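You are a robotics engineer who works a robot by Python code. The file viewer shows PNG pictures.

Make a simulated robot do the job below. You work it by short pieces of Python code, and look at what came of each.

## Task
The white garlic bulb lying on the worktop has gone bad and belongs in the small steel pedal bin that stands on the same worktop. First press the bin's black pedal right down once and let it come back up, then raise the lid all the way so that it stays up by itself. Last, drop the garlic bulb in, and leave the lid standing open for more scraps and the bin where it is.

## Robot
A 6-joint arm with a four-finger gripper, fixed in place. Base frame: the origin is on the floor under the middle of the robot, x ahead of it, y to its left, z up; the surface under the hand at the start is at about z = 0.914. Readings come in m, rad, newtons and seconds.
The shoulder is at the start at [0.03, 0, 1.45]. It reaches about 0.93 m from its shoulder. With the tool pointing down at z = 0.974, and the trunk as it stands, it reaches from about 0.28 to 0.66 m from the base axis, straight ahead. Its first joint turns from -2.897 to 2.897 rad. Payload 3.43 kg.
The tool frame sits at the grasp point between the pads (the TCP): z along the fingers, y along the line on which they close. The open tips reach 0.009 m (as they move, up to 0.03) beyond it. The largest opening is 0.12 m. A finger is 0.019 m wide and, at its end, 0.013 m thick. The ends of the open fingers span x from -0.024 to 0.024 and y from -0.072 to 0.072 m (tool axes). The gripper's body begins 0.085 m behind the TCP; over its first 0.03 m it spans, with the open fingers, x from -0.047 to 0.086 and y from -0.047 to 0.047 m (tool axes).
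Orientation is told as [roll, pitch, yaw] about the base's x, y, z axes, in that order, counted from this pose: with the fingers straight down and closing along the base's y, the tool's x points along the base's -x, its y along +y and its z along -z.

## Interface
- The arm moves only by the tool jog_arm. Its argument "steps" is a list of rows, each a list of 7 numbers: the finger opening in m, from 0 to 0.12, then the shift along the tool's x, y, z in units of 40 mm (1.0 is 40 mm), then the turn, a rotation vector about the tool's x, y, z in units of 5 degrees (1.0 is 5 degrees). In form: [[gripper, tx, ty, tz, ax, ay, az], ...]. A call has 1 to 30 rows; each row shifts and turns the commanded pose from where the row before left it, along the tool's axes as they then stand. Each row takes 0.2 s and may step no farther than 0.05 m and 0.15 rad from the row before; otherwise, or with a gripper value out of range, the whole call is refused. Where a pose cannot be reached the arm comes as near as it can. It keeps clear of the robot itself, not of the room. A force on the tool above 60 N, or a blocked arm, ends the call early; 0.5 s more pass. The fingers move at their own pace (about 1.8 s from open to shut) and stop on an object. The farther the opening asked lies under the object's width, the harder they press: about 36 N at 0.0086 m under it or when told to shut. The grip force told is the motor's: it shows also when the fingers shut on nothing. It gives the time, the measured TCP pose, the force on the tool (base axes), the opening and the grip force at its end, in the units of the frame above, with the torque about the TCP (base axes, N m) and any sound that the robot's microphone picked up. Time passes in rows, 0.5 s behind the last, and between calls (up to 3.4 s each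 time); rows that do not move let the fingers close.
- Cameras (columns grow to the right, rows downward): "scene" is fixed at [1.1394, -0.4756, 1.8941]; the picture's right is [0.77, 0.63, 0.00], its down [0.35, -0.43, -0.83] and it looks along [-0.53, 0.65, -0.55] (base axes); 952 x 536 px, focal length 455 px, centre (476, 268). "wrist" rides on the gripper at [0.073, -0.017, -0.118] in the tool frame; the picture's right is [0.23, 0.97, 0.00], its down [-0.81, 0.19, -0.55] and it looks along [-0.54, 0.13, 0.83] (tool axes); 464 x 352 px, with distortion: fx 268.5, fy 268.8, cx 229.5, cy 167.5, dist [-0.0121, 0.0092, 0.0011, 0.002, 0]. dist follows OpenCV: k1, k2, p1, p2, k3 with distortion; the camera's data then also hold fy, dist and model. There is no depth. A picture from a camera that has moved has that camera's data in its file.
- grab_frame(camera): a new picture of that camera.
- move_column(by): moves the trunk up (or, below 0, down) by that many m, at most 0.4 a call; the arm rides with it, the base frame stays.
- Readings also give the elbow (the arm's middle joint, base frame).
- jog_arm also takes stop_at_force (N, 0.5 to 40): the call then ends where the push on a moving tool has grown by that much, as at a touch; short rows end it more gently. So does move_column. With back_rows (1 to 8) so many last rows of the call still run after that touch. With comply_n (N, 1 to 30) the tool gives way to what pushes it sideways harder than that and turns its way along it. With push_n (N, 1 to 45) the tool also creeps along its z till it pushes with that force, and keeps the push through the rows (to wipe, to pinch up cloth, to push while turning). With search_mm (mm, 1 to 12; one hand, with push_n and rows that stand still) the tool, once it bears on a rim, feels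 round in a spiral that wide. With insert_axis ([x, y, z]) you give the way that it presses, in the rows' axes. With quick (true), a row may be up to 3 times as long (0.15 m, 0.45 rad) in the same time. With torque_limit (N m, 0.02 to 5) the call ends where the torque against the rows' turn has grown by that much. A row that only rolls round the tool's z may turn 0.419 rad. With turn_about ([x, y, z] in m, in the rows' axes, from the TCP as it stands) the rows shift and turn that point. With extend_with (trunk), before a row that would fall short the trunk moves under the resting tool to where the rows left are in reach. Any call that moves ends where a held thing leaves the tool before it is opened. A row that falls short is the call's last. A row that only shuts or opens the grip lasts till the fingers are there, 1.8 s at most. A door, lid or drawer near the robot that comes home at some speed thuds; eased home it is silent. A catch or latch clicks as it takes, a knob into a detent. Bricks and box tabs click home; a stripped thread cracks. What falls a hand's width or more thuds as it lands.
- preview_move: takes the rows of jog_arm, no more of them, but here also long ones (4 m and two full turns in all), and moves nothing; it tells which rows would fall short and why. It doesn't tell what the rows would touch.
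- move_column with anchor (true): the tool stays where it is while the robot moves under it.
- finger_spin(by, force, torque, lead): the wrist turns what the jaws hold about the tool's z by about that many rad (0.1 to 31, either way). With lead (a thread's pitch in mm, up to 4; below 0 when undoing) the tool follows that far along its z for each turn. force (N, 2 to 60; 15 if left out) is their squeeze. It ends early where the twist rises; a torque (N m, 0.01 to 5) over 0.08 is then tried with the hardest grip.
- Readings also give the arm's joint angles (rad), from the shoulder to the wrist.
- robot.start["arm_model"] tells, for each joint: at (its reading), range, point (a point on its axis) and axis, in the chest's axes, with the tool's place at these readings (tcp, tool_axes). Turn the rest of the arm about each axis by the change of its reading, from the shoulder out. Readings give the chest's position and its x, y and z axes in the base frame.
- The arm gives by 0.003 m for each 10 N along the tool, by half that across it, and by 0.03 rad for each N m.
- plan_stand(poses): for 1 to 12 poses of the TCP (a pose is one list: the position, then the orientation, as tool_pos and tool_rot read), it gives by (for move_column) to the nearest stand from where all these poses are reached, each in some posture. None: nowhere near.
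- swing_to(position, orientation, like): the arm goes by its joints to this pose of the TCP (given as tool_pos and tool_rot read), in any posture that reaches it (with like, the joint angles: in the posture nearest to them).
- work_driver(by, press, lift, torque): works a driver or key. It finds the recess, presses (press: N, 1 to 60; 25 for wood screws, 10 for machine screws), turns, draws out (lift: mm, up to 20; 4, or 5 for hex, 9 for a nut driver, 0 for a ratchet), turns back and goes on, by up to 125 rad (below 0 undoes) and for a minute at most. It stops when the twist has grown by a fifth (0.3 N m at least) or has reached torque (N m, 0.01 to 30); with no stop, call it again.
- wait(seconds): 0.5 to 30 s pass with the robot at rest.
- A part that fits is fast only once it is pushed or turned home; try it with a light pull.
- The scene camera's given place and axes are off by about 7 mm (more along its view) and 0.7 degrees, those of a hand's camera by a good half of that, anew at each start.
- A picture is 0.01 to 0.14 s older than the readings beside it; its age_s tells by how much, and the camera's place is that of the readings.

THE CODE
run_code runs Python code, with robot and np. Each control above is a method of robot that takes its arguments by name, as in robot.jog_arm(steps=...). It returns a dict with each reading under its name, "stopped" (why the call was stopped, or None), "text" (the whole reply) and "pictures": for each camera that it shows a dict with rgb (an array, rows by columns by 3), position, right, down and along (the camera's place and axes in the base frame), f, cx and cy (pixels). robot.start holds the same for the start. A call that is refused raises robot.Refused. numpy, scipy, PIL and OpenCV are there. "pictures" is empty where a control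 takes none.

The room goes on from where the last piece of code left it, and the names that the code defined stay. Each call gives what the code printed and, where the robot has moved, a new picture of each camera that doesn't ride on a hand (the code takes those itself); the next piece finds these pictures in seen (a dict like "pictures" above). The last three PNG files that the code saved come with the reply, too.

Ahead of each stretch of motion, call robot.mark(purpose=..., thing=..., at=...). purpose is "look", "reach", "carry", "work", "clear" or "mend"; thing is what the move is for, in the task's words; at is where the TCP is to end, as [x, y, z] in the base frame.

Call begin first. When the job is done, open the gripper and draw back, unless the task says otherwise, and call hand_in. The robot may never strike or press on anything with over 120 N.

Request:
begin()

```text
The code runs in /workdir/runs/start0.
clock: 0.0
tool_pos: [0.392, 0.1176, 1.6863]
tool_rot: [-0.001, 0.0, 0.0]
ft_force: [0.0, 0.2, 0.6]
wrist_torque: [-0.01, 0.0, 0.03]
gripper_width: 0.1198
grip_force: 0.0
joint angles: [-0.314, 0.131, 0.0, 1.121, 0.0, 1.89, 0.312]
elbow: [0.1086, 0.0279, 1.7947]
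trunk travel left (down, up): [-0.362, 0.078]
chest position: [0.0001, 0.0005, 1.4503]
chest axes: [[1.0, 0.0004, 0.0], [-0.0004, 1.0, 0.0], [0.0, 0.0, 1.0]]
at 0 s; pictures: scene
```

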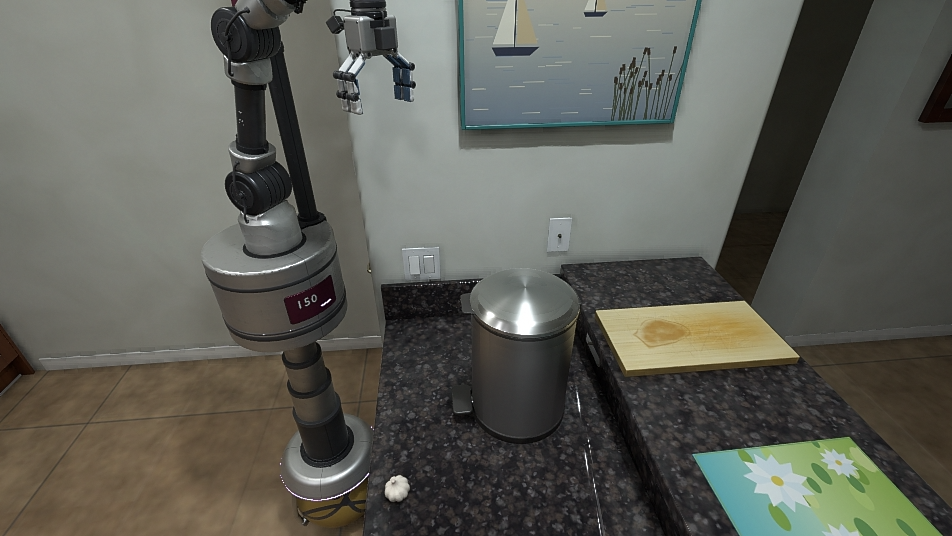

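```python
from PIL import Image
import cv2, json
print({k:v for k,v in robot.start.items() if k not in ('pictures',)})
s=robot.grab_frame(camera='scene'); w=robot.grab_frame(camera='wrist')
for r in (s,w):
    for k,p in r['pictures'].items():
        print(k,{a:b for a,b in p.items() if a!='rgb'})
S=s['pictures']['scene']; W0=w['pictures']['wrist']
Image.fromarray(S['rgb']).crop((360,240,640,536)).resize((1120,1184),Image.LANCZOS).save('s.png')
Image.fromarray(W0['rgb']).resize((464*3,352*3),Image.LANCZOS).save('w.png')
```

```text
{'stopped': None, 'text': 'clock: 0.0\ntool_pos: [0.392, 0.1176, 1.6863]\ntool_rot: [-0.001, 0.0, 0.0]\nft_force: [0.0, 0.2, 0.6]\nwrist_torque: [-0.01, 0.0, 0.03]\ngripper_width: 0.1198\ngrip_force: 0.0\njoint angles: [-0.314, 0.131, 0.0, 1.121, 0.0, 1.89, 0.312]\nelbow: [0.1086, 0.0279, 1.7947]\ntrunk travel left (down, up): [-0.362, 0.078]\nchest position: [0.0001, 0.0005, 1.4503]\nchest axes: [[1.0, 0.0004, 0.0], [-0.0004, 1.0, 0.0], [0.0, 0.0, 1.0]]', 'clock': 0.0, 'tool_pos': [0.392, 0.1176, 1.6863], 'tool_rot': [-0.001, 0.0, 0.0], 'ft_force': [0.0, 0.2, 0.6], 'wrist_torque': [-0.01, 0.0, 0.03], 'gripper_width': 0.1198, 'grip_force': 0.0, 'joint angles': [-0.314, 0.131, 0.0, 1.121, 0.0, 1.89, 0.312], 'elbow': [0.1086, 0.0279, 1.7947], 'trunk travel left (down, up)': [-0.362, 0.078], 'chest position': [0.0001, 0.0005, 1.4503], 'chest axes': [[1.0, 0.0004, 0.0], [-0.0004, 1.0, 0.0], [0.0, 0.0, 1.0]], 'arm_model': {'at': [-0.31364, 0.13073, 0.0, 1.12068, 0.0, 1.89037, 0.31329], 'range': [[-2.86234, 2.86234], [-1.46608, 2.05949], [0.0, 0.0], [0.03491, 2.56563], [-2.86234, 2.86234], [-2.00713, 2.00713], [-3.00197, 3.00197]], 'point': [[0.03, 0.0, -0.1638], [0.03, 0.0, 0.0], [0.0432, 0.0043, 0.1052], [0.1088, 0.0255, 0.3458], [0.192, 0.0525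, 0.4137], [0.3925, 0.1175, 0.4834], [0.3925, 0.1175, 0.4134]], 'axis': [[0.0, 0.0, -1.0], [-0.3084, 0.9512, 0.0], [0.0, 0.0, 0.0], [-0.3084, 0.9512, 0.0], [0.9031, 0.2928, 0.314], [-0.3084, 0.9512, 0.0], [-0.0001, -0.0001, -1.0]], 'slides': [False, False, False, False, False, False, False], 'tcp': [0.3925, 0.1175, 0.2354], 'tool_axes': [[-1.0, -0.0003, 0.0001], [-0.0003, 1.0, -0.0001], [-0.0001, -0.0001, -1.0]]}}
scene {'position': array([ 1.1394, -0.4756,  1.8941]), 'right': array([0.7733, 0.6341, 0.    ]), 'down': array([ 0.3492, -0.4259, -0.8347]), 'along': array([-0.5292,  0.6454, -0.5508]), 'f': 454.9, 'cx': 476.0, 'cy': 268.0, 'age_s': 0.046}
wrist {'position': array([0.3208, 0.1007, 1.803 ]), 'right': array([-2.305e-01,  9.731e-01,  3.000e-04]), 'down': array([0.8111, 0.192 , 0.5525]), 'along': array([ 0.5376,  0.1277, -0.8334]), 'f': 268.5, 'cx': 229.5, 'cy': 167.5, 'fy': 268.8, 'dist': array([-0.0121,  0.0092,  0.0011,  0.002 ,  0.    ]), 'model': 'radial', 'age_s': 0.03}
at 0 s; pictures: s.png, w.png
```

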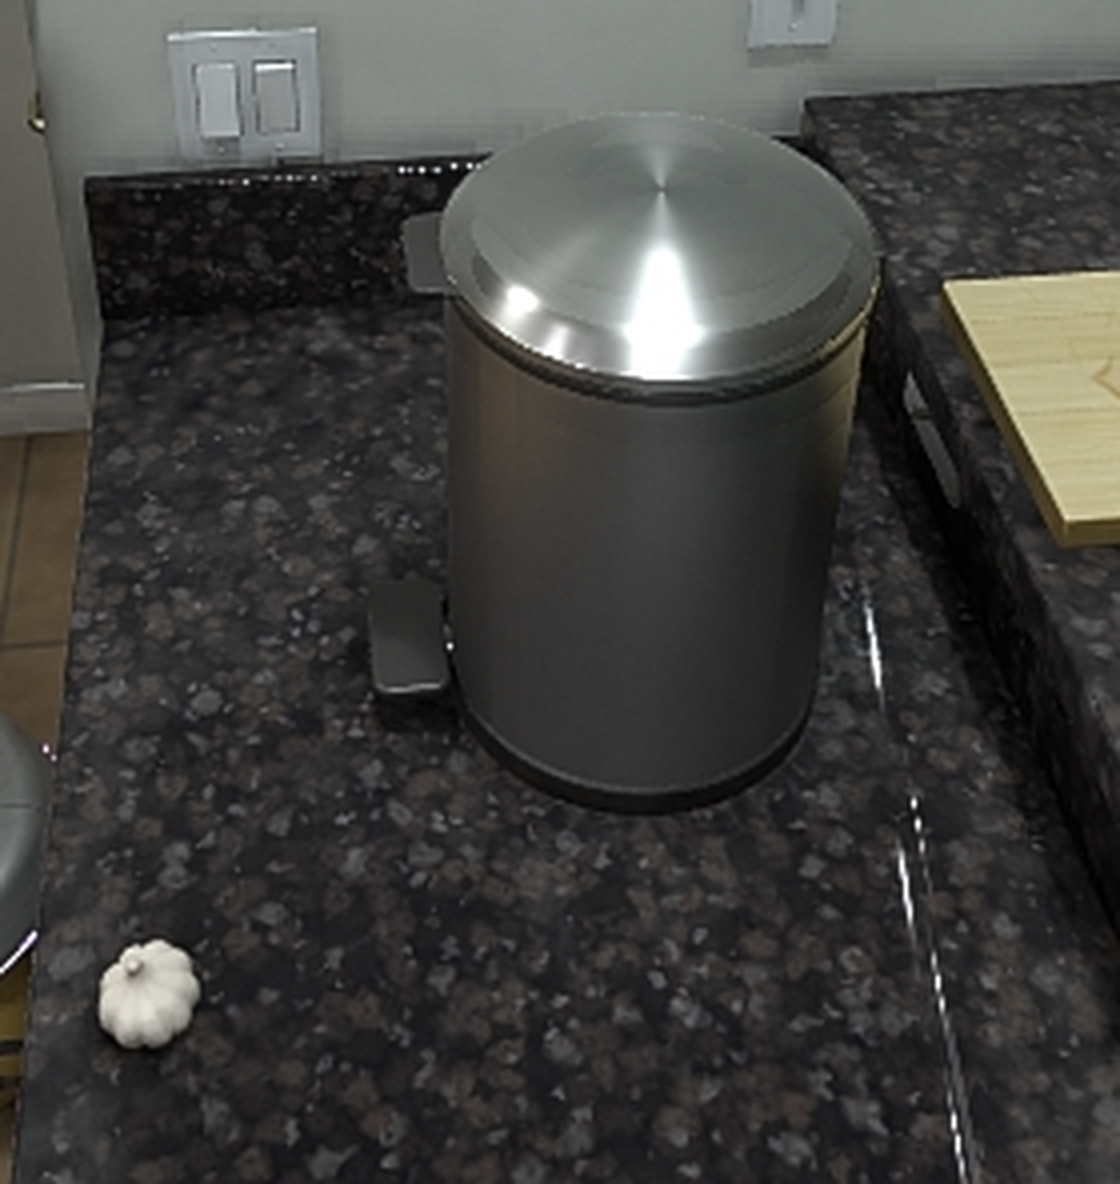

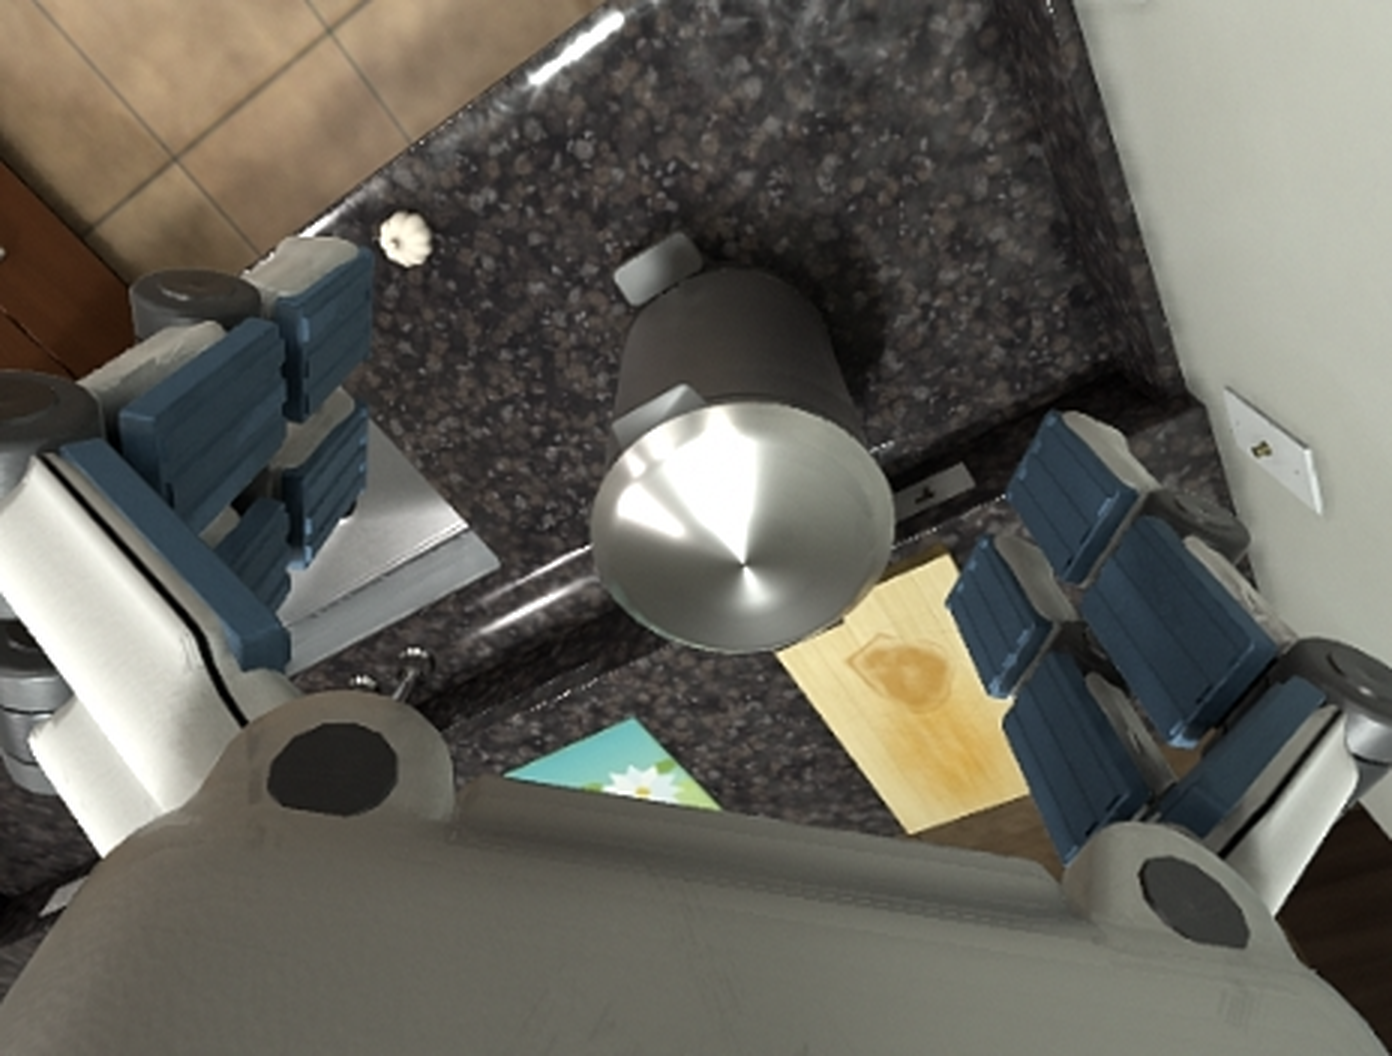

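```python
def ray(P,u,v):
    if 'dist' in P:
        K=np.array([[P['f'],0,P['cx']],[0,P['fy'],P['cy']],[0,0,1.]])
        x,y=cv2.undistortPoints(np.array([[[u,v]]],float),K,np.array(P['dist']))[0,0]
    else:
        x,y=(u-P['cx'])/P['f'],(v-P['cy'])/P['f']
    d=np.array(P['along'])+x*np.array(P['right'])+y*np.array(P['down'])
    return np.array(P['position']),d/np.linalg.norm(d)
def onz(P,u,v,z):
    o,d=ray(P,u,v); return o+d*(z-o[2])/d[2]
def tri(*obs):
    A=np.zeros((3,3));b=np.zeros(3);rs=[]
    for P,u,v in obs:
        o,d=ray(P,u,v);M=np.eye(3)-np.outer(d,d);A+=M;b+=M@o;rs.append((o,M))
    p=np.linalg.solve(A,b); return p,[float(np.linalg.norm(M@(p-o))) for o,M in rs]
def proj(P,X):
    X=np.atleast_2d(X)-np.array(P['position'])
    c=np.stack([X@np.array(P['right']),X@np.array(P['down']),X@np.array(P['along'])],1)
    if 'dist' in P:
        K=np.array([[P['f'],0,P['cx']],[0,P['fy'],P['cy']],[0,0,1.]])
        return cv2.projectPoints(c,np.zeros(3),np.zeros(3),K,np.array(P['dist']))[0][:,0]
    return np.stack([P['cx']+P['f']*c[:,0]/c[:,2],P['cy']+P['f']*c[:,1]/c[:,2]],1)
def avg(cam,n=6):
    ps=[robot.grab_frame(camera=cam)['pictures'][cam] for _ in range(n)]
    P=dict(ps[-1]);P['rgb']=np.mean([p['rgb'] for p in ps],0).round().astype(np.uint8);return P
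def crop(P,box,k,name,gamma=1.0,lines=None,pts=None):
    a=P['rgb'].astype(float)/255
    im=Image.fromarray((a**gamma*255).astype(np.uint8)).crop(box).resize(((box[2]-box[0])*k,(box[3]-box[1])*k),Image.BICUBIC)
    im=np.array(im)
    for L in (lines or []):
        uv=(proj(P,L)-box[:2]+0.5)*k
        cv2.polylines(im,[uv.round().astype(np.int32)],False,(255,0,0),1,cv2.LINE_AA)
    if pts is not None:
        for uv in (proj(P,pts)-box[:2]+0.5)*k:
            cv2.circle(im,tuple(int(round(x)) for x in uv),3,(0,255,0),-1)
    Image.fromarray(im).save(name)
S=avg('scene');W0=avg('wrist')
crop(S,(440,255,600,455),6,'s.png',0.65)
crop(W0,(180,60,320,230),7,'w.png',0.7)
np.set_printoptions(precision=4,suppress=True)
print('apex',tri((S,360+661/4-.5,240+188/4-.5),(W0,744/3-.5,567/3-.5)))
print('garlic',tri((S,360+149/4-.5,240+995/4-.5),(W0,406/3-.5,238/3-.5)))
print('pedal',tri((S,360+408/4-.5,240+635/4-.5),(W0,658/3-.5,269/3-.5)))
```

```text
apex (array([0.6973, 0.235 , 1.296 ]), [0.0010299034492197141, 0.0010299034492197738])
garlic (array([ 0.6293, -0.1416,  0.9145]), [0.004047741123816715, 0.004047741123816724])
pedal (array([0.5906, 0.1305, 0.9404]), [0.0017039383630304647, 0.0017039383630303735])
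at 0 s; pictures: s.png, w.png
```

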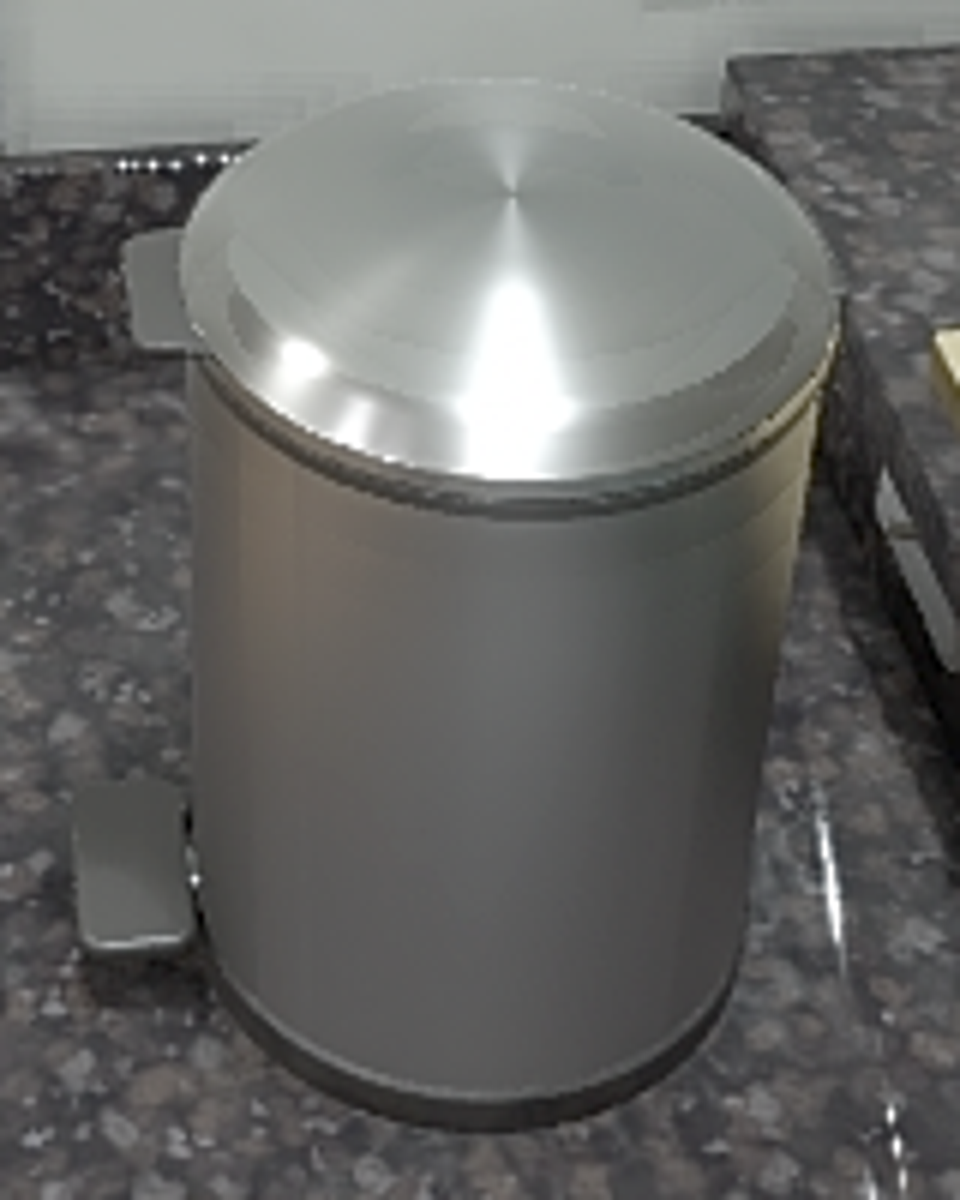

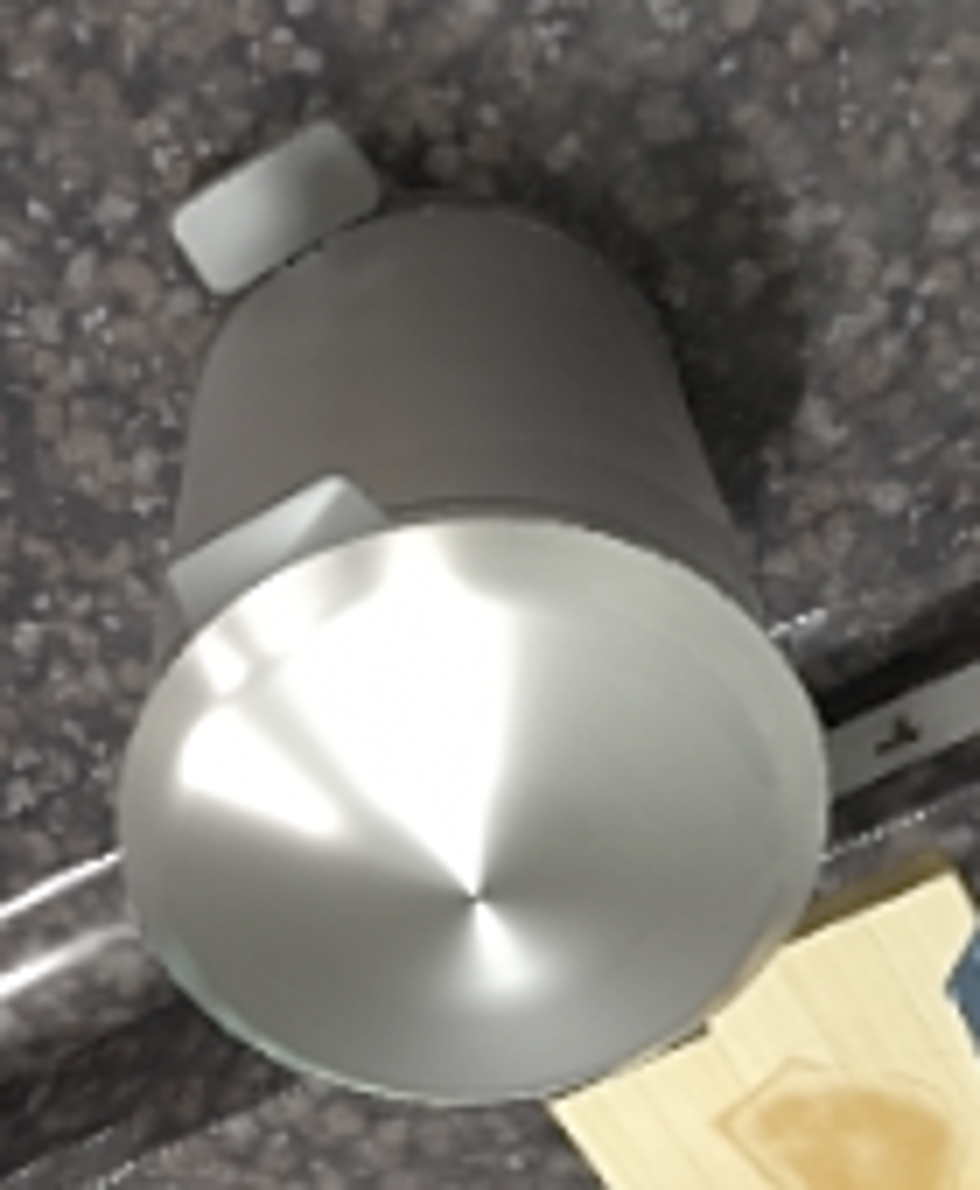

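```python
sp=lambda x,y:(S,440+x/6-.5,255+y/6-.5)
wp=lambda x,y:(W0,180+x/7-.5,60+y/7-.5)
pairs={'ped_of':((70,787),(328,115)),'ped_if':((180,778),(387,195)),'ped_in':((192,942),(218,300)),'ped_on':((82,948),(168,218)),
'tab_f':((120,236),(338,470)),'tab_n':((135,350),(163,570)),'apex':((512,194),(476,902))}
T={}
for k,(a,b) in pairs.items():
    T[k],e=tri(sp(*a),wp(*b));print(k,T[k],np.round(e,4))
print('board c1',tri((S,596,310.5),(W0,949/3-.5,553/3-.5)))
print('board c2',tri((S,626.3,370),(W0,777/3-.5,651/3-.5)))
print('board c3',tri((S,799,357),(W0,909/3-.5,832/3-.5)))
print('mat c',tri((S,693,454),(W0,633/3-.5,718/3-.5)))
print('stem',tri((S,360+133/4-.5,240+966/4-.5),(W0,394/3-.5,243/3-.5)))
# circles
def fitc(Pts):
    Pts=np.array(Pts)[:,:2];A=np.c_[2*Pts,np.ones(len(Pts))];s=np.linalg.lstsq(A,(Pts**2).sum(1),rcond=None)[0]
    r=np.sqrt(s[2]+s[0]**2+s[1]**2);return s[:2],r,np.std(np.linalg.norm(Pts-s[:2],axis=1))
for z in (1.25,1.26,1.27):
    print(z,fitc([onz(*sp(*p),z) for p in [(181,270),(200,335),(290,425),(400,468),(520,482),(650,460),(780,385),(838,300),(800,200),(240,155)]]),
     fitc([onz(*wp(*p),z) for p in [(118,830),(160,680),(280,570),(480,518),(650,545),(770,640),(830,800),(780,950),(620,1070),(450,1105),(250,1050)]]))
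print('base',fitc([onz(*sp(*p),.914) for p in [(210,985),(270,1060),(370,1115),(480,1133),(600,1110),(690,1055),(735,985)]]))
print('counter edge',[onz(S,*p,.914) for p in [(386,320),(376,420),(364,530)]])
print('wall',[onz(S,*p,.914) for p in [(386,320),(468,315)]])
```

```text
ped_of [0.5427 0.1439 0.9439] [0.001 0.001]
ped_if [0.5743 0.1807 0.9393] [0.0032 0.0032]
ped_in [0.6395 0.1132 0.9418] [0.0017 0.0017]
ped_on [0.6056 0.0821 0.9417] [0.0006 0.0006]
tab_f [0.5685 0.157  1.2592] [0.002 0.002]
tab_n [0.6173 0.1095 1.2574] [0.002 0.002]
apex [0.6975 0.2351 1.2951] [0.001 0.001]
board c1 (array([0.7707, 0.4974, 1.1019]), [0.000526997401569915, 0.0005269974015700627])
board c2 (array([0.9345, 0.3438, 1.1112]), [0.01049221821556254, 0.010492218215562343])
board c3 (array([1.2362, 0.6352, 1.1106]), [0.00010197155545875654, 0.00010197155545877291])
mat c (array([1.1222, 0.217 , 1.0908]), [0.0034000757343671095, 0.003400075734366745])
stem (array([ 0.6264, -0.1458,  0.9454]), [0.0032991492916743023, 0.0032991492916743196])
1.25 (array([0.6868, 0.2506]), np.float64(0.1264926363374549), np.float64(0.002650079711400529)) (array([0.7035, 0.2368]), np.float64(0.12989053098609762), np.float64(0.0011535558296689675))
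1.26 (array([0.6938, 0.2393]), np.float64(0.12452876991395712), np.float64(0.0026089357941299386)) (array([0.6966, 0.2344]), np.float64(0.12754169679105276), np.float64(0.0011326958689154654))
1.27 (array([0.7009, 0.228 ]), np.float64(0.12256490349046083), np.float64(0.0025677918768593076)) (array([0.6897, 0.2319]), np.float64(0.12519286259600546), np.float64(0.0011118359081619443))
base (array([0.7014, 0.2312]), np.float64(0.12519706277960027), np.float64(0.0005615447866171389))
counter edge [array([0.1653, 0.2392, 0.914 ]), array([ 0.4513, -0.046 ,  0.914 ]), array([ 0.6468, -0.2438,  0.914 ])]
wall [array([0.1653, 0.2392, 0.914 ]), array([0.3598, 0.4325, 0.914 ])]
at 0 s; pictures: none, as the robot has not moved
```

```python
from scipy.spatial.transform import Rotation as Ro, Slerp
from scipy.optimize import least_squares
R0=np.diag([-1.,1,-1])
def Rof(rpy): return Ro.from_euler('xyz',rpy).as_matrix()@R0
def rpyof(R): return Ro.from_matrix(R@R0.T).as_euler('xyz')
AM=robot.start['arm_model']
def fk(q,chest=np.array([0,0,1.4503])):
    R=np.eye(3);t=np.zeros(3);pts=[]
    for i in range(7):
        a=np.array(AM['axis'][i]);p=np.array(AM['point'][i]);pts.append(R@p+t+chest)
        if np.linalg.norm(a)<.5: continue
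        Ri=Ro.from_rotvec(a/np.linalg.norm(a)*(q[i]-AM['at'][i])).as_matrix()
        t=t+R@(p-Ri@p);R=R@Ri
    return R@np.array(AM['tcp'])+t+chest,R@np.array(AM['tool_axes']).T,np.array(pts)
IDX=[0,1,3,4,5,6]
def ik(p,R,q0,chest=np.array([0,0,1.4503])):
    def f(x):
        q=np.zeros(7);q[IDX]=x;a,b,_=fk(q,chest);return np.r_[a-p,0.3*Ro.from_matrix(b@R.T).as_rotvec()]
    rg=np.array(AM['range'])[IDX]
    s=least_squares(f,np.clip(np.array(q0)[IDX],rg[:,0]+1e-4,rg[:,1]-1e-4),bounds=(rg[:,0],rg[:,1]));q=np.zeros(7);q[IDX]=s.x;return q,np.linalg.norm(s.fun)
C=np.array([0.698,0.234,0]);hd=np.radians(44.5)
U=np.array([np.cos(hd),np.sin(hd),0]);V=np.array([-np.sin(hd),np.cos(hd),0]);Z=np.array([0,0,1.])
def B(u,v,z): return C+u*U+v*V+z*Z
def toB(p): d=np.array(p)-C; return np.array([d@U,d@V,d[2]])
def Rt(tilt):
    t=np.radians(tilt);z=np.sin(t)*U-np.cos(t)*Z;x=V;return np.c_[x,np.cross(z,x),z]
for k in T: print(k,toB(T[k]))
def rows_from(p,R,poses,g):
    rows=[]
    for i,(p1,R1) in enumerate(poses):
        gi=g[i] if hasattr(g,'__len__') else g
        rows.append([float(gi)]+list(map(float,R.T@(p1-p)/0.04))+list(map(float,np.degrees(Ro.from_matrix(R.T@R1).as_rotvec())/5)));p,R=p1,R1
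    return rows
def ease(n,a=0.25,e0=True,e1=True):
    t=(np.arange(n)+.5)/n;v=np.ones(n)
    if e0: v=np.minimum(v,t/a+.1)
    if e1: v=np.minimum(v,(1-t)/a+.1)
    return np.cumsum(v)/v.sum()
def bez(ctrl,s):
    c=[np.array(x,float) for x in ctrl]
    while len(c)>1: c=[a+(b-a)*s for a,b in zip(c[:-1],c[1:])]
    return c[0]
def curve(ctrl,Ra,Rb,n,rend=1.0,rstart=0.0):
    ss=np.linspace(0,1,200);P=np.array([bez(ctrl,s) for s in ss]);L=np.r_[0,np.cumsum(np.linalg.norm(np.diff(P,axis=0),axis=1))];L/=L[-1]
    sl=Slerp([0,1],Ro.from_matrix([Ra,Rb]))
    return [(bez(ctrl,np.interp(e,L,ss)),sl(np.clip((e-rstart)/(rend-rstart),0,1)).as_matrix()) for e in ease(n)]
def check(poses,q,chest=np.array([0,0,1.4503]),show=True):
    for p,R in poses:
        q1,e=ik(p,R,q,chest);pts=fk(q1,chest)[2]
        if show: print(toB(p).round(3),q1[IDX].round(2),'dq %.2f'%np.abs(q1-q).max(),'err %.4f'%e,'wrist',toB(pts[5]).round(2))
        q=q1
    return q
def lim(rows):
    r=np.array(rows);return np.linalg.norm(r[:,1:4],axis=1).max()*.04,np.radians(np.linalg.norm(r[:,4:],axis=1).max()*5)
last=robot.start
def cur(): return np.array(last['tool_pos']),Rof(last['tool_rot'])
p,R=cur()
hover=B(-0.172,0,1.03)
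P1=curve([p,B(-0.25,0.02,1.25),hover],R,Rt(25),20,0.85)
q=check(P1,np.array(last['joint angles']))
rows1=rows_from(p,R,P1,0);print(lim(rows1));print(robot.preview_move(steps=rows1)['text'])
print('to tab')
P2=curve([B(-0.17,0,0.98),B(-0.22,0,1.1),B(-0.19,0,1.22)],Rt(25),Rt(90),12)
q=check(P2,q)
print('arc')
P3=[(B(0.13-0.24*np.cos(t)-0.02,0,1.25+0.24*np.sin(t)),Rt(90)) for t in np.radians(np.arange(0,116,10))]
q=check(P3,q)
crop(S,(310,0,440,130),8,'g.png',0.8)
```

```text
ped_of [-0.1739  0.0446  0.9439]
ped_if [-0.1256  0.0486  0.9393]
ped_in [-0.1263 -0.0452  0.9418]
ped_on [-0.1724 -0.0436  0.9417]
tab_f [-0.1463  0.0358  1.2592]
tab_n [-0.1448 -0.0322  1.2574]
apex [0.0004 0.0011 1.2951]
[-0.299  0.129  1.678] [-0.31  0.12  1.16  0.    1.86  0.32] dq 0.04 err 0.0000 wrist [-0.3   0.13  1.93]
[-0.297  0.125  1.662] [-0.29  0.1   1.23  0.01  1.79  0.33] dq 0.07 err 0.0000 wrist [-0.3   0.12  1.91]
[-0.294  0.119  1.637] [-0.27  0.09  1.33  0.03  1.7   0.35] dq 0.10 err 0.0000 wrist [-0.3   0.12  1.88]
[-0.29   0.111  1.604] [-0.25  0.08  1.45  0.05  1.57  0.36] dq 0.12 err 0.0000 wrist [-0.31  0.11  1.85]
[-0.285  0.101  1.563] [-0.22  0.08  1.58  0.08  1.42  0.38] dq 0.15 err 0.0000 wrist [-0.31  0.09  1.81]
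[-0.279  0.091  1.522] [-0.19  0.09  1.69  0.1   1.28  0.39] dq 0.15 err 0.0000 wrist [-0.31  0.08  1.77]
[-0.273  0.081  1.481] [-0.17  0.12  1.78  0.14  1.14  0.4 ] dq 0.14 err 0.0000 wrist [-0.31  0.07  1.73]
[-0.267  0.072  1.439] [-0.14  0.17  1.86  0.18  0.99  0.4 ] dq 0.14 err 0.0000 wrist [-0.31  0.06  1.68]
[-0.26   0.063  1.398] [-0.12  0.23  1.92  0.23  0.86  0.39] dq 0.14 err 0.0000 wrist [-0.32  0.05  1.64]
[-0.253  0.054  1.357] [-0.11  0.3   1.96  0.29  0.72  0.36] dq 0.13 err 0.0000 wrist [-0.32  0.04  1.6 ]
[-0.245  0.045  1.316] [-0.09  0.39  1.99  0.39  0.59  0.31] dq 0.13 err 0.0000 wrist [-0.32  0.04  1.55]
[-0.237  0.037  1.275] [-0.08  0.48  2.01  0.52  0.48  0.21] dq 0.13 err 0.0000 wrist [-0.32  0.03  1.51]
[-0.228  0.029  1.234] [-0.07  0.59  2.    0.72  0.38  0.06] dq 0.20 err 0.0000 wrist [-0.31  0.02  1.47]
[-0.219  0.022  1.193] [-0.06  0.7   1.98  1.    0.31 -0.18] dq 0.28 err 0.0000 wrist [-0.31  0.02  1.42]
[-0.209  0.015  1.152] [-0.06  0.81  1.95  1.34  0.28 -0.47] dq 0.34 err 0.0000 wrist [-0.31  0.01  1.38]
[-0.198  0.009  1.111] [-0.06  0.93  1.88  1.6   0.28 -0.69] dq 0.26 err 0.0000 wrist [-0.3   0.01  1.34]
[-0.188  0.005  1.078] [-0.07  1.02  1.81  1.67  0.28 -0.76] dq 0.10 err 0.0000 wrist [-0.29  0.01  1.3 ]
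[-0.18   0.002  1.054] [-0.08  1.1   1.74  1.71  0.28 -0.79] dq 0.07 err 0.0000 wrist [-0.29  0.    1.28]
[-0.175  0.001  1.038] [-0.08  1.14  1.7   1.72  0.28 -0.8 ] dq 0.05 err 0.0000 wrist [-0.28  0.    1.26]
[-0.172 -0.     1.03 ] [-0.08  1.17  1.67  1.72  0.28 -0.8 ] dq 0.02 err 0.0000 wrist [-0.28  0.    1.25]
(np.float64(0.042708172767298457), np.float64(0.0662460461243411))
every row is in reach
to tab
[-0.173  0.     0.986] [-0.07  1.28  1.61  1.94  0.32 -1.03] dq 0.23 err 0.0000 wrist [-0.28  0.    1.21]
[-0.178  0.     1.001] [-0.04  1.25  1.68  2.09  0.41 -1.22] dq 0.18 err 0.0000 wrist [-0.31  0.    1.21]
[-0.185  0.     1.023] [ 0.    1.22  1.78  2.2   0.55 -1.37] dq 0.16 err 0.0000 wrist [-0.34  0.    1.22]
[-0.192 -0.     1.048] [ 0.05  1.19  1.86  2.24  0.71 -1.47] dq 0.15 err 0.0000 wrist [-0.36  0.    1.23]
[-0.197 -0.     1.073] [ 0.1   1.17  1.92  2.24  0.86 -1.52] dq 0.15 err 0.0000 wrist [-0.39  0.    1.23]
[-0.2    0.     1.098] [ 0.14  1.16  1.97  2.22  1.   -1.56] dq 0.14 err 0.0000 wrist [-0.41  0.    1.23]
[-0.201  0.     1.124] [ 0.17  1.16  2.    2.2   1.13 -1.58] dq 0.13 err 0.0000 wrist [-0.42  0.    1.23]
[-0.201 -0.     1.149] [ 0.2   1.16  2.02  2.18  1.26 -1.6 ] dq 0.13 err 0.0000 wrist [-0.44  0.    1.23]
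[-0.198 -0.     1.175] [ 0.21  1.17  2.02  2.16  1.38 -1.61] dq 0.12 err 0.0000 wrist [-0.44  0.    1.23]
[-0.195  0.     1.198] [ 0.21  1.18  2.02  2.16  1.5  -1.61] dq 0.11 err 0.0000 wrist [-0.44  0.    1.22]
[-0.192  0.     1.213] [ 0.21  1.19  2.01  2.16  1.57 -1.61] dq 0.07 err 0.0000 wrist [-0.44  0.    1.22]
[-0.19 -0.    1.22] [ 0.2   1.19  2.    2.16  1.6  -1.61] dq 0.03 err 0.0000 wrist [-0.44  0.    1.22]
arc
[-0.13  0.    1.25] [ 0.08  1.12  1.94  2.29  1.51 -1.5 ] dq 0.12 err 0.0000 wrist [-0.38  0.    1.25]
[-0.126  0.     1.292] [ 0.07  1.    1.99  2.29  1.47 -1.46] dq 0.11 err 0.0000 wrist [-0.37  0.    1.29]
[-0.116  0.     1.332] [ 0.05  0.9   2.02  2.3   1.42 -1.4 ] dq 0.11 err 0.0000 wrist [-0.36  0.    1.33]
[-0.098  0.     1.37 ] [ 0.02  0.81  2.01  2.32  1.34 -1.33] dq 0.09 err 0.0000 wrist [-0.35  0.    1.37]
[-0.074 -0.     1.404] [-0.02  0.75  1.96  2.34  1.26 -1.26] dq 0.09 err 0.0000 wrist [-0.32  0.    1.4 ]
[-0.044 -0.     1.434] [-0.06  0.71  1.88  2.35  1.17 -1.19] dq 0.09 err 0.0000 wrist [-0.29  0.    1.43]
[-0.01  -0.     1.458] [-0.11  0.71  1.78  2.36  1.07 -1.13] dq 0.11 err 0.0000 wrist [-0.26  0.    1.46]
[0.028 0.    1.476] [-0.15  0.74  1.64  2.36  0.98 -1.07] dq 0.13 err 0.0000 wrist [-0.22  0.    1.48]
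[0.068 0.    1.486] [-0.2   0.8   1.48  2.35  0.88 -1.  ] dq 0.16 err 0.0000 wrist [-0.18  0.    1.49]
[0.11 0.   1.49] [-0.24  0.88  1.3   2.33  0.79 -0.93] dq 0.19 err 0.0000 wrist [-0.14  0.    1.49]
[0.152 0.    1.486] [-0.27  1.    1.07  2.28  0.69 -0.84] dq 0.23 err 0.0000 wrist [-0.1   0.    1.49]
[0.192 0.    1.476] [-0.3   1.16  0.77  2.17  0.59 -0.69] dq 0.30 err 0.0000 wrist [-0.06  0.    1.48]
at 0 s; pictures: scene, g.png
```

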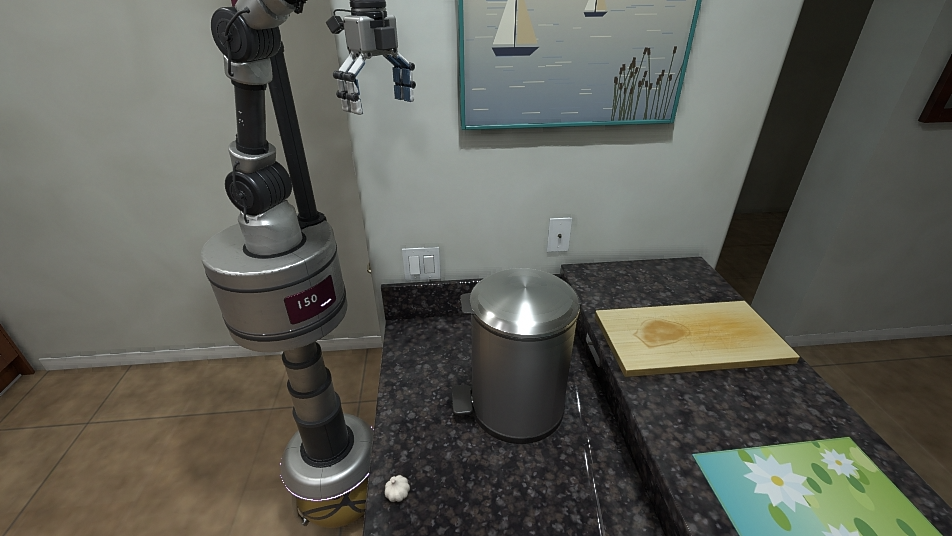

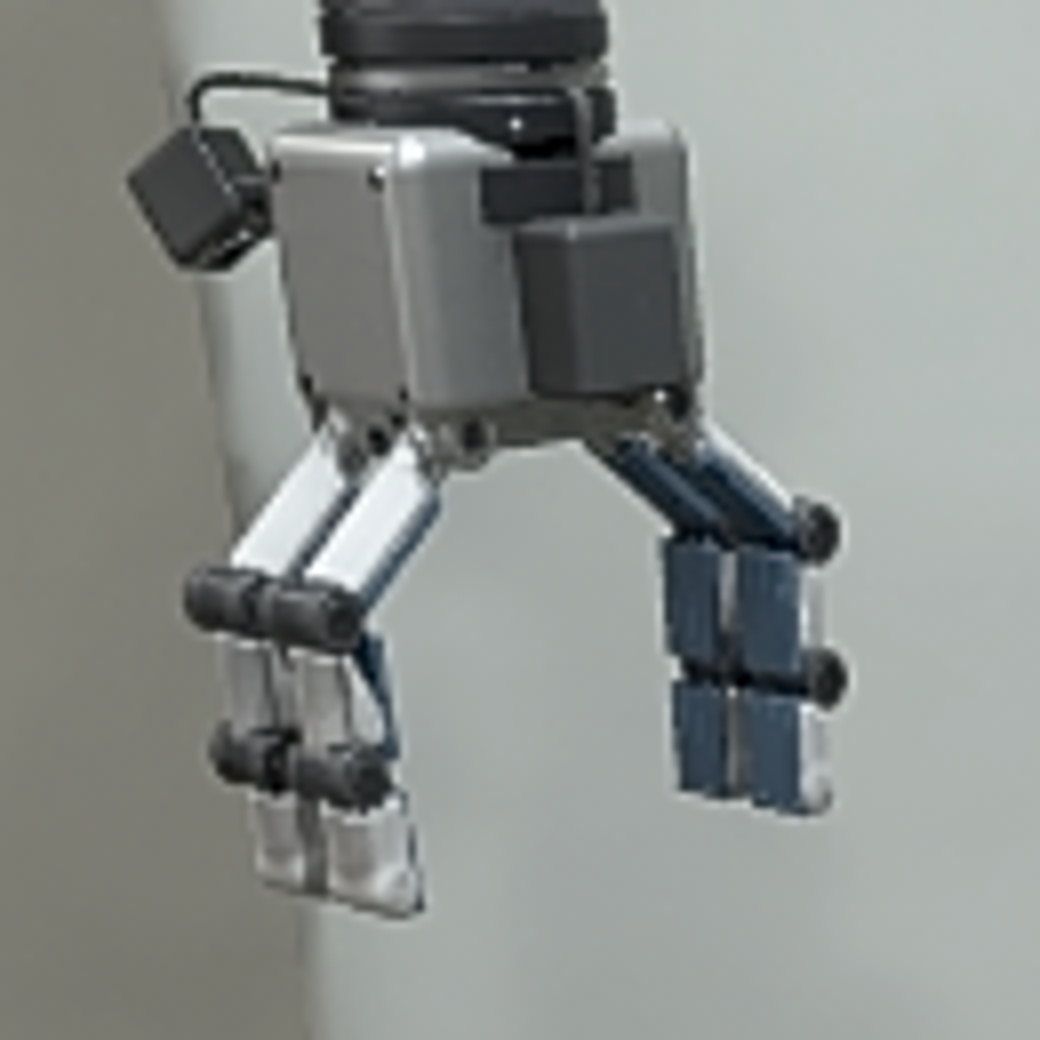

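```python
def show(r):
    print(r['text']);print('B:',toB(r['tool_pos']))
def go(poses,g,**kw):
    global last
    p,R=cur();rows=rows_from(p,R,poses,g);print('lim',lim(rows))
    last=robot.jog_arm(steps=rows,**kw);show(last);return last
p,R=cur()
hover=B(-0.175,0,1.02)
P1=curve([p,B(-0.26,0.02,1.25),hover],R,Rt(25),22,0.85)
robot.mark(purpose='reach',thing="the bin's black pedal",at=hover.tolist())
go(P1,0.0)
W1=avg('wrist');S1=avg('scene')
ped=lambda z:np.array([B(-.173,-.045,z),B(-.173,.045,z),B(-.126,.045,z),B(-.126,-.045,z),B(-.173,-.045,z)])
crop(W1,(0,0,464,352),3,'w.png',0.7,[ped(.942)])
crop(S1,(380,260,540,440),6,'s.png',0.65,[ped(.942)],[cur()[0]])
```

```text
lim (np.float64(0.03949567171941195), np.float64(0.06041090216520239))
clock: 4.9
tool_pos: [0.5738, 0.1105, 1.0185]
tool_rot: [0.439, 0.002, -0.79]
ft_force: [-0.3, 0.5, -0.1]
wrist_torque: [0.01, 0.0, -0.01]
gripper_width: 0.0001
grip_force: 29.2
joint angles: [-0.079, 1.194, 0.0, 1.662, 1.77, 0.284, -0.857]
elbow: [0.3699, 0.0267, 1.5455]
joints allow a turn about the tool's z of: [3.84, -2.094]
trunk travel left (down, up): [-0.362, 0.078]
chest position: [0.0001, 0.0005, 1.4503]
chest axes: [[1.0, 0.0, 0.0], [0.0, 1.0, 0.0], [0.0, 0.0, 1.0]]
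B: [-0.1751 -0.001   1.0185]
at 5 s; pictures: scene, w.png, s.png
```

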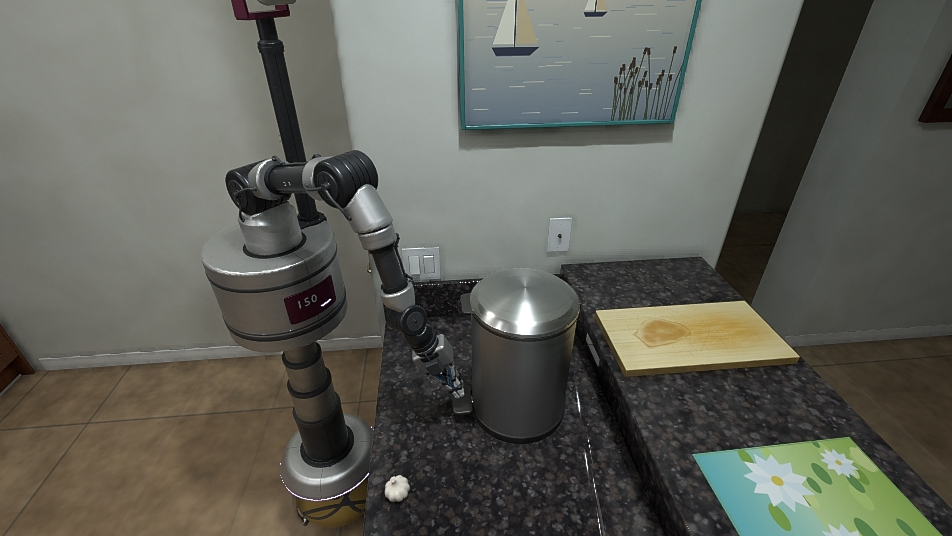

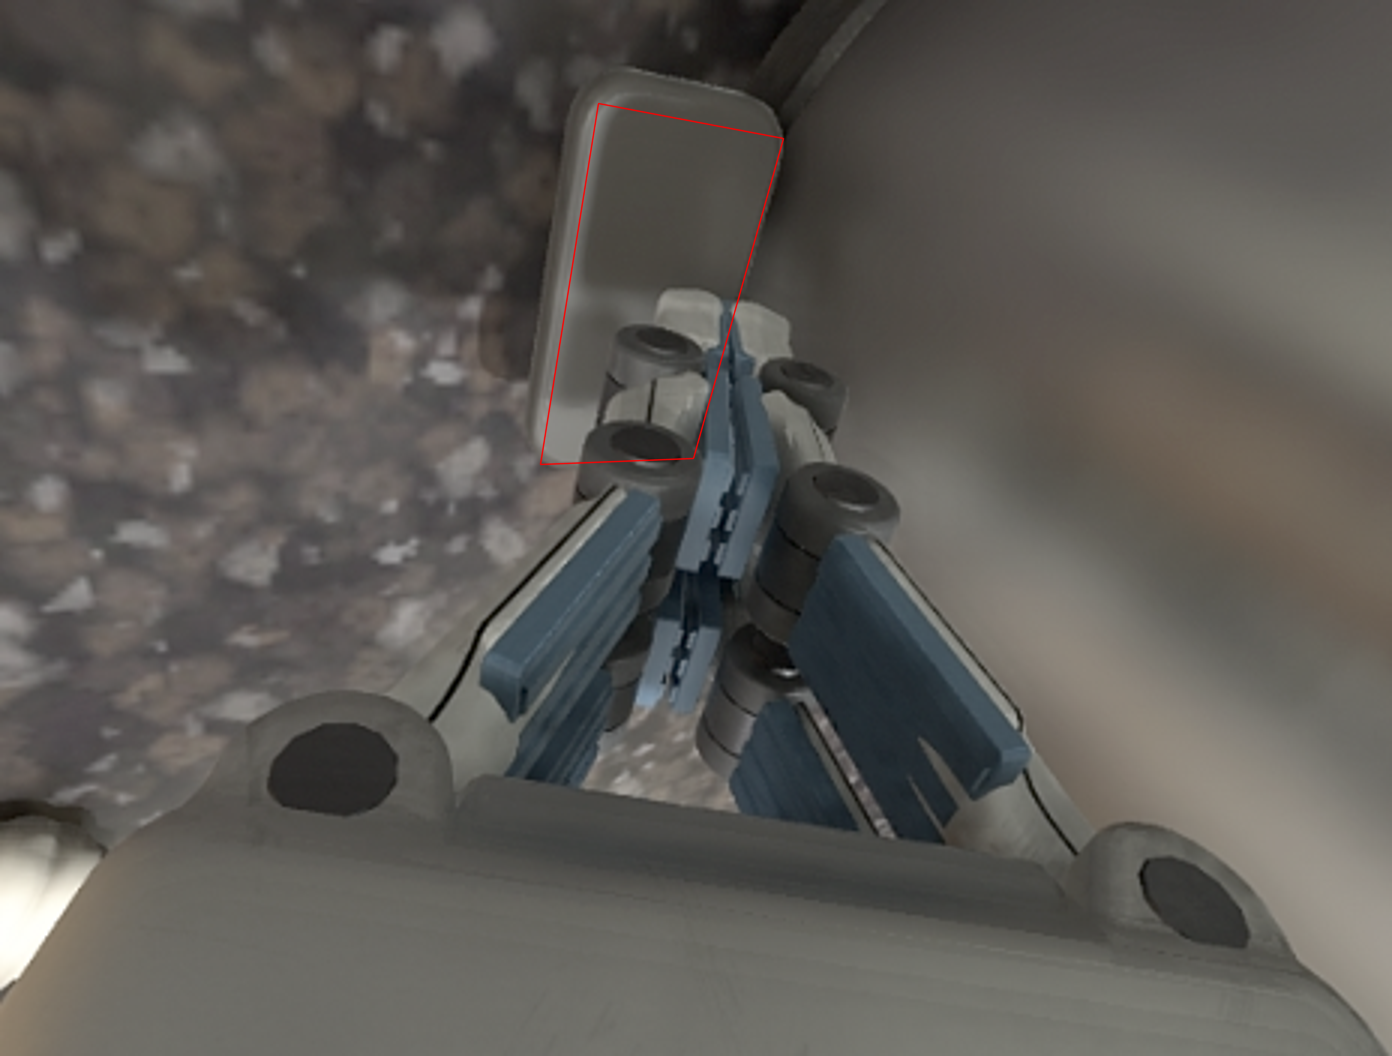

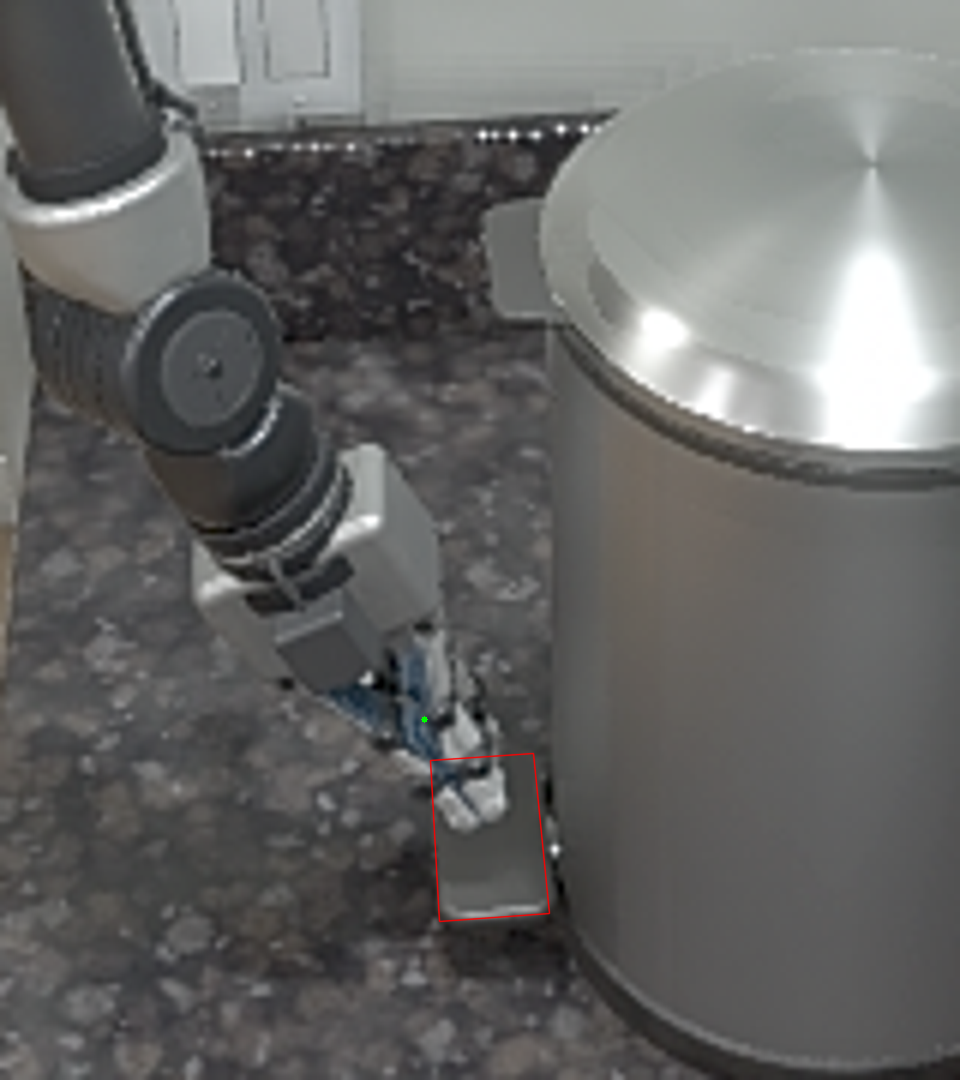

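```python
pose0=(np.array(robot.start['tool_pos']),Rof(robot.start['tool_rot']));pose1=cur()
tips=np.array([[.024,-.06,.009],[.005,-.06,.009],[-.005,-.06,.009],[-.024,-.06,.009],[.024,.06,.009],[.005,.06,.009],[-.005,.06,.009],[-.024,.06,.009]])
crop(W0,(60,50,420,260),4,'w.png',0.7,None,pose0[0]+tips@pose0[1].T)
crop(S,(320,50,430,130),10,'g.png',0.8,None,pose0[0]+tips@pose0[1].T)
ct=np.array([[.024,0,.03],[-.024,0,.03],[0,0,-.248]])
crop(S1,(385,295,485,425),9,'s.png',0.65,None,pose1[0]+ct@pose1[1].T)
print(proj(W1,pose1[0]+ct@pose1[1].T)*3+1.5)
for W_,ps in ((W0,pose0),(W1,pose1)): print(ps[1].T@(W_['position']-ps[0]),ps[1].T@W_['along'])
```

```text
[[  718.5522   299.5767]
 [  663.6034   507.9285]
 [  695.6017 -1205.859 ]]
[ 0.0712 -0.017  -0.1167] [-0.5376  0.1285  0.8333]
[ 0.0724 -0.0171 -0.1161] [-0.5371  0.128   0.8338]
at 5 s; pictures: w.png, g.png, s.png
```

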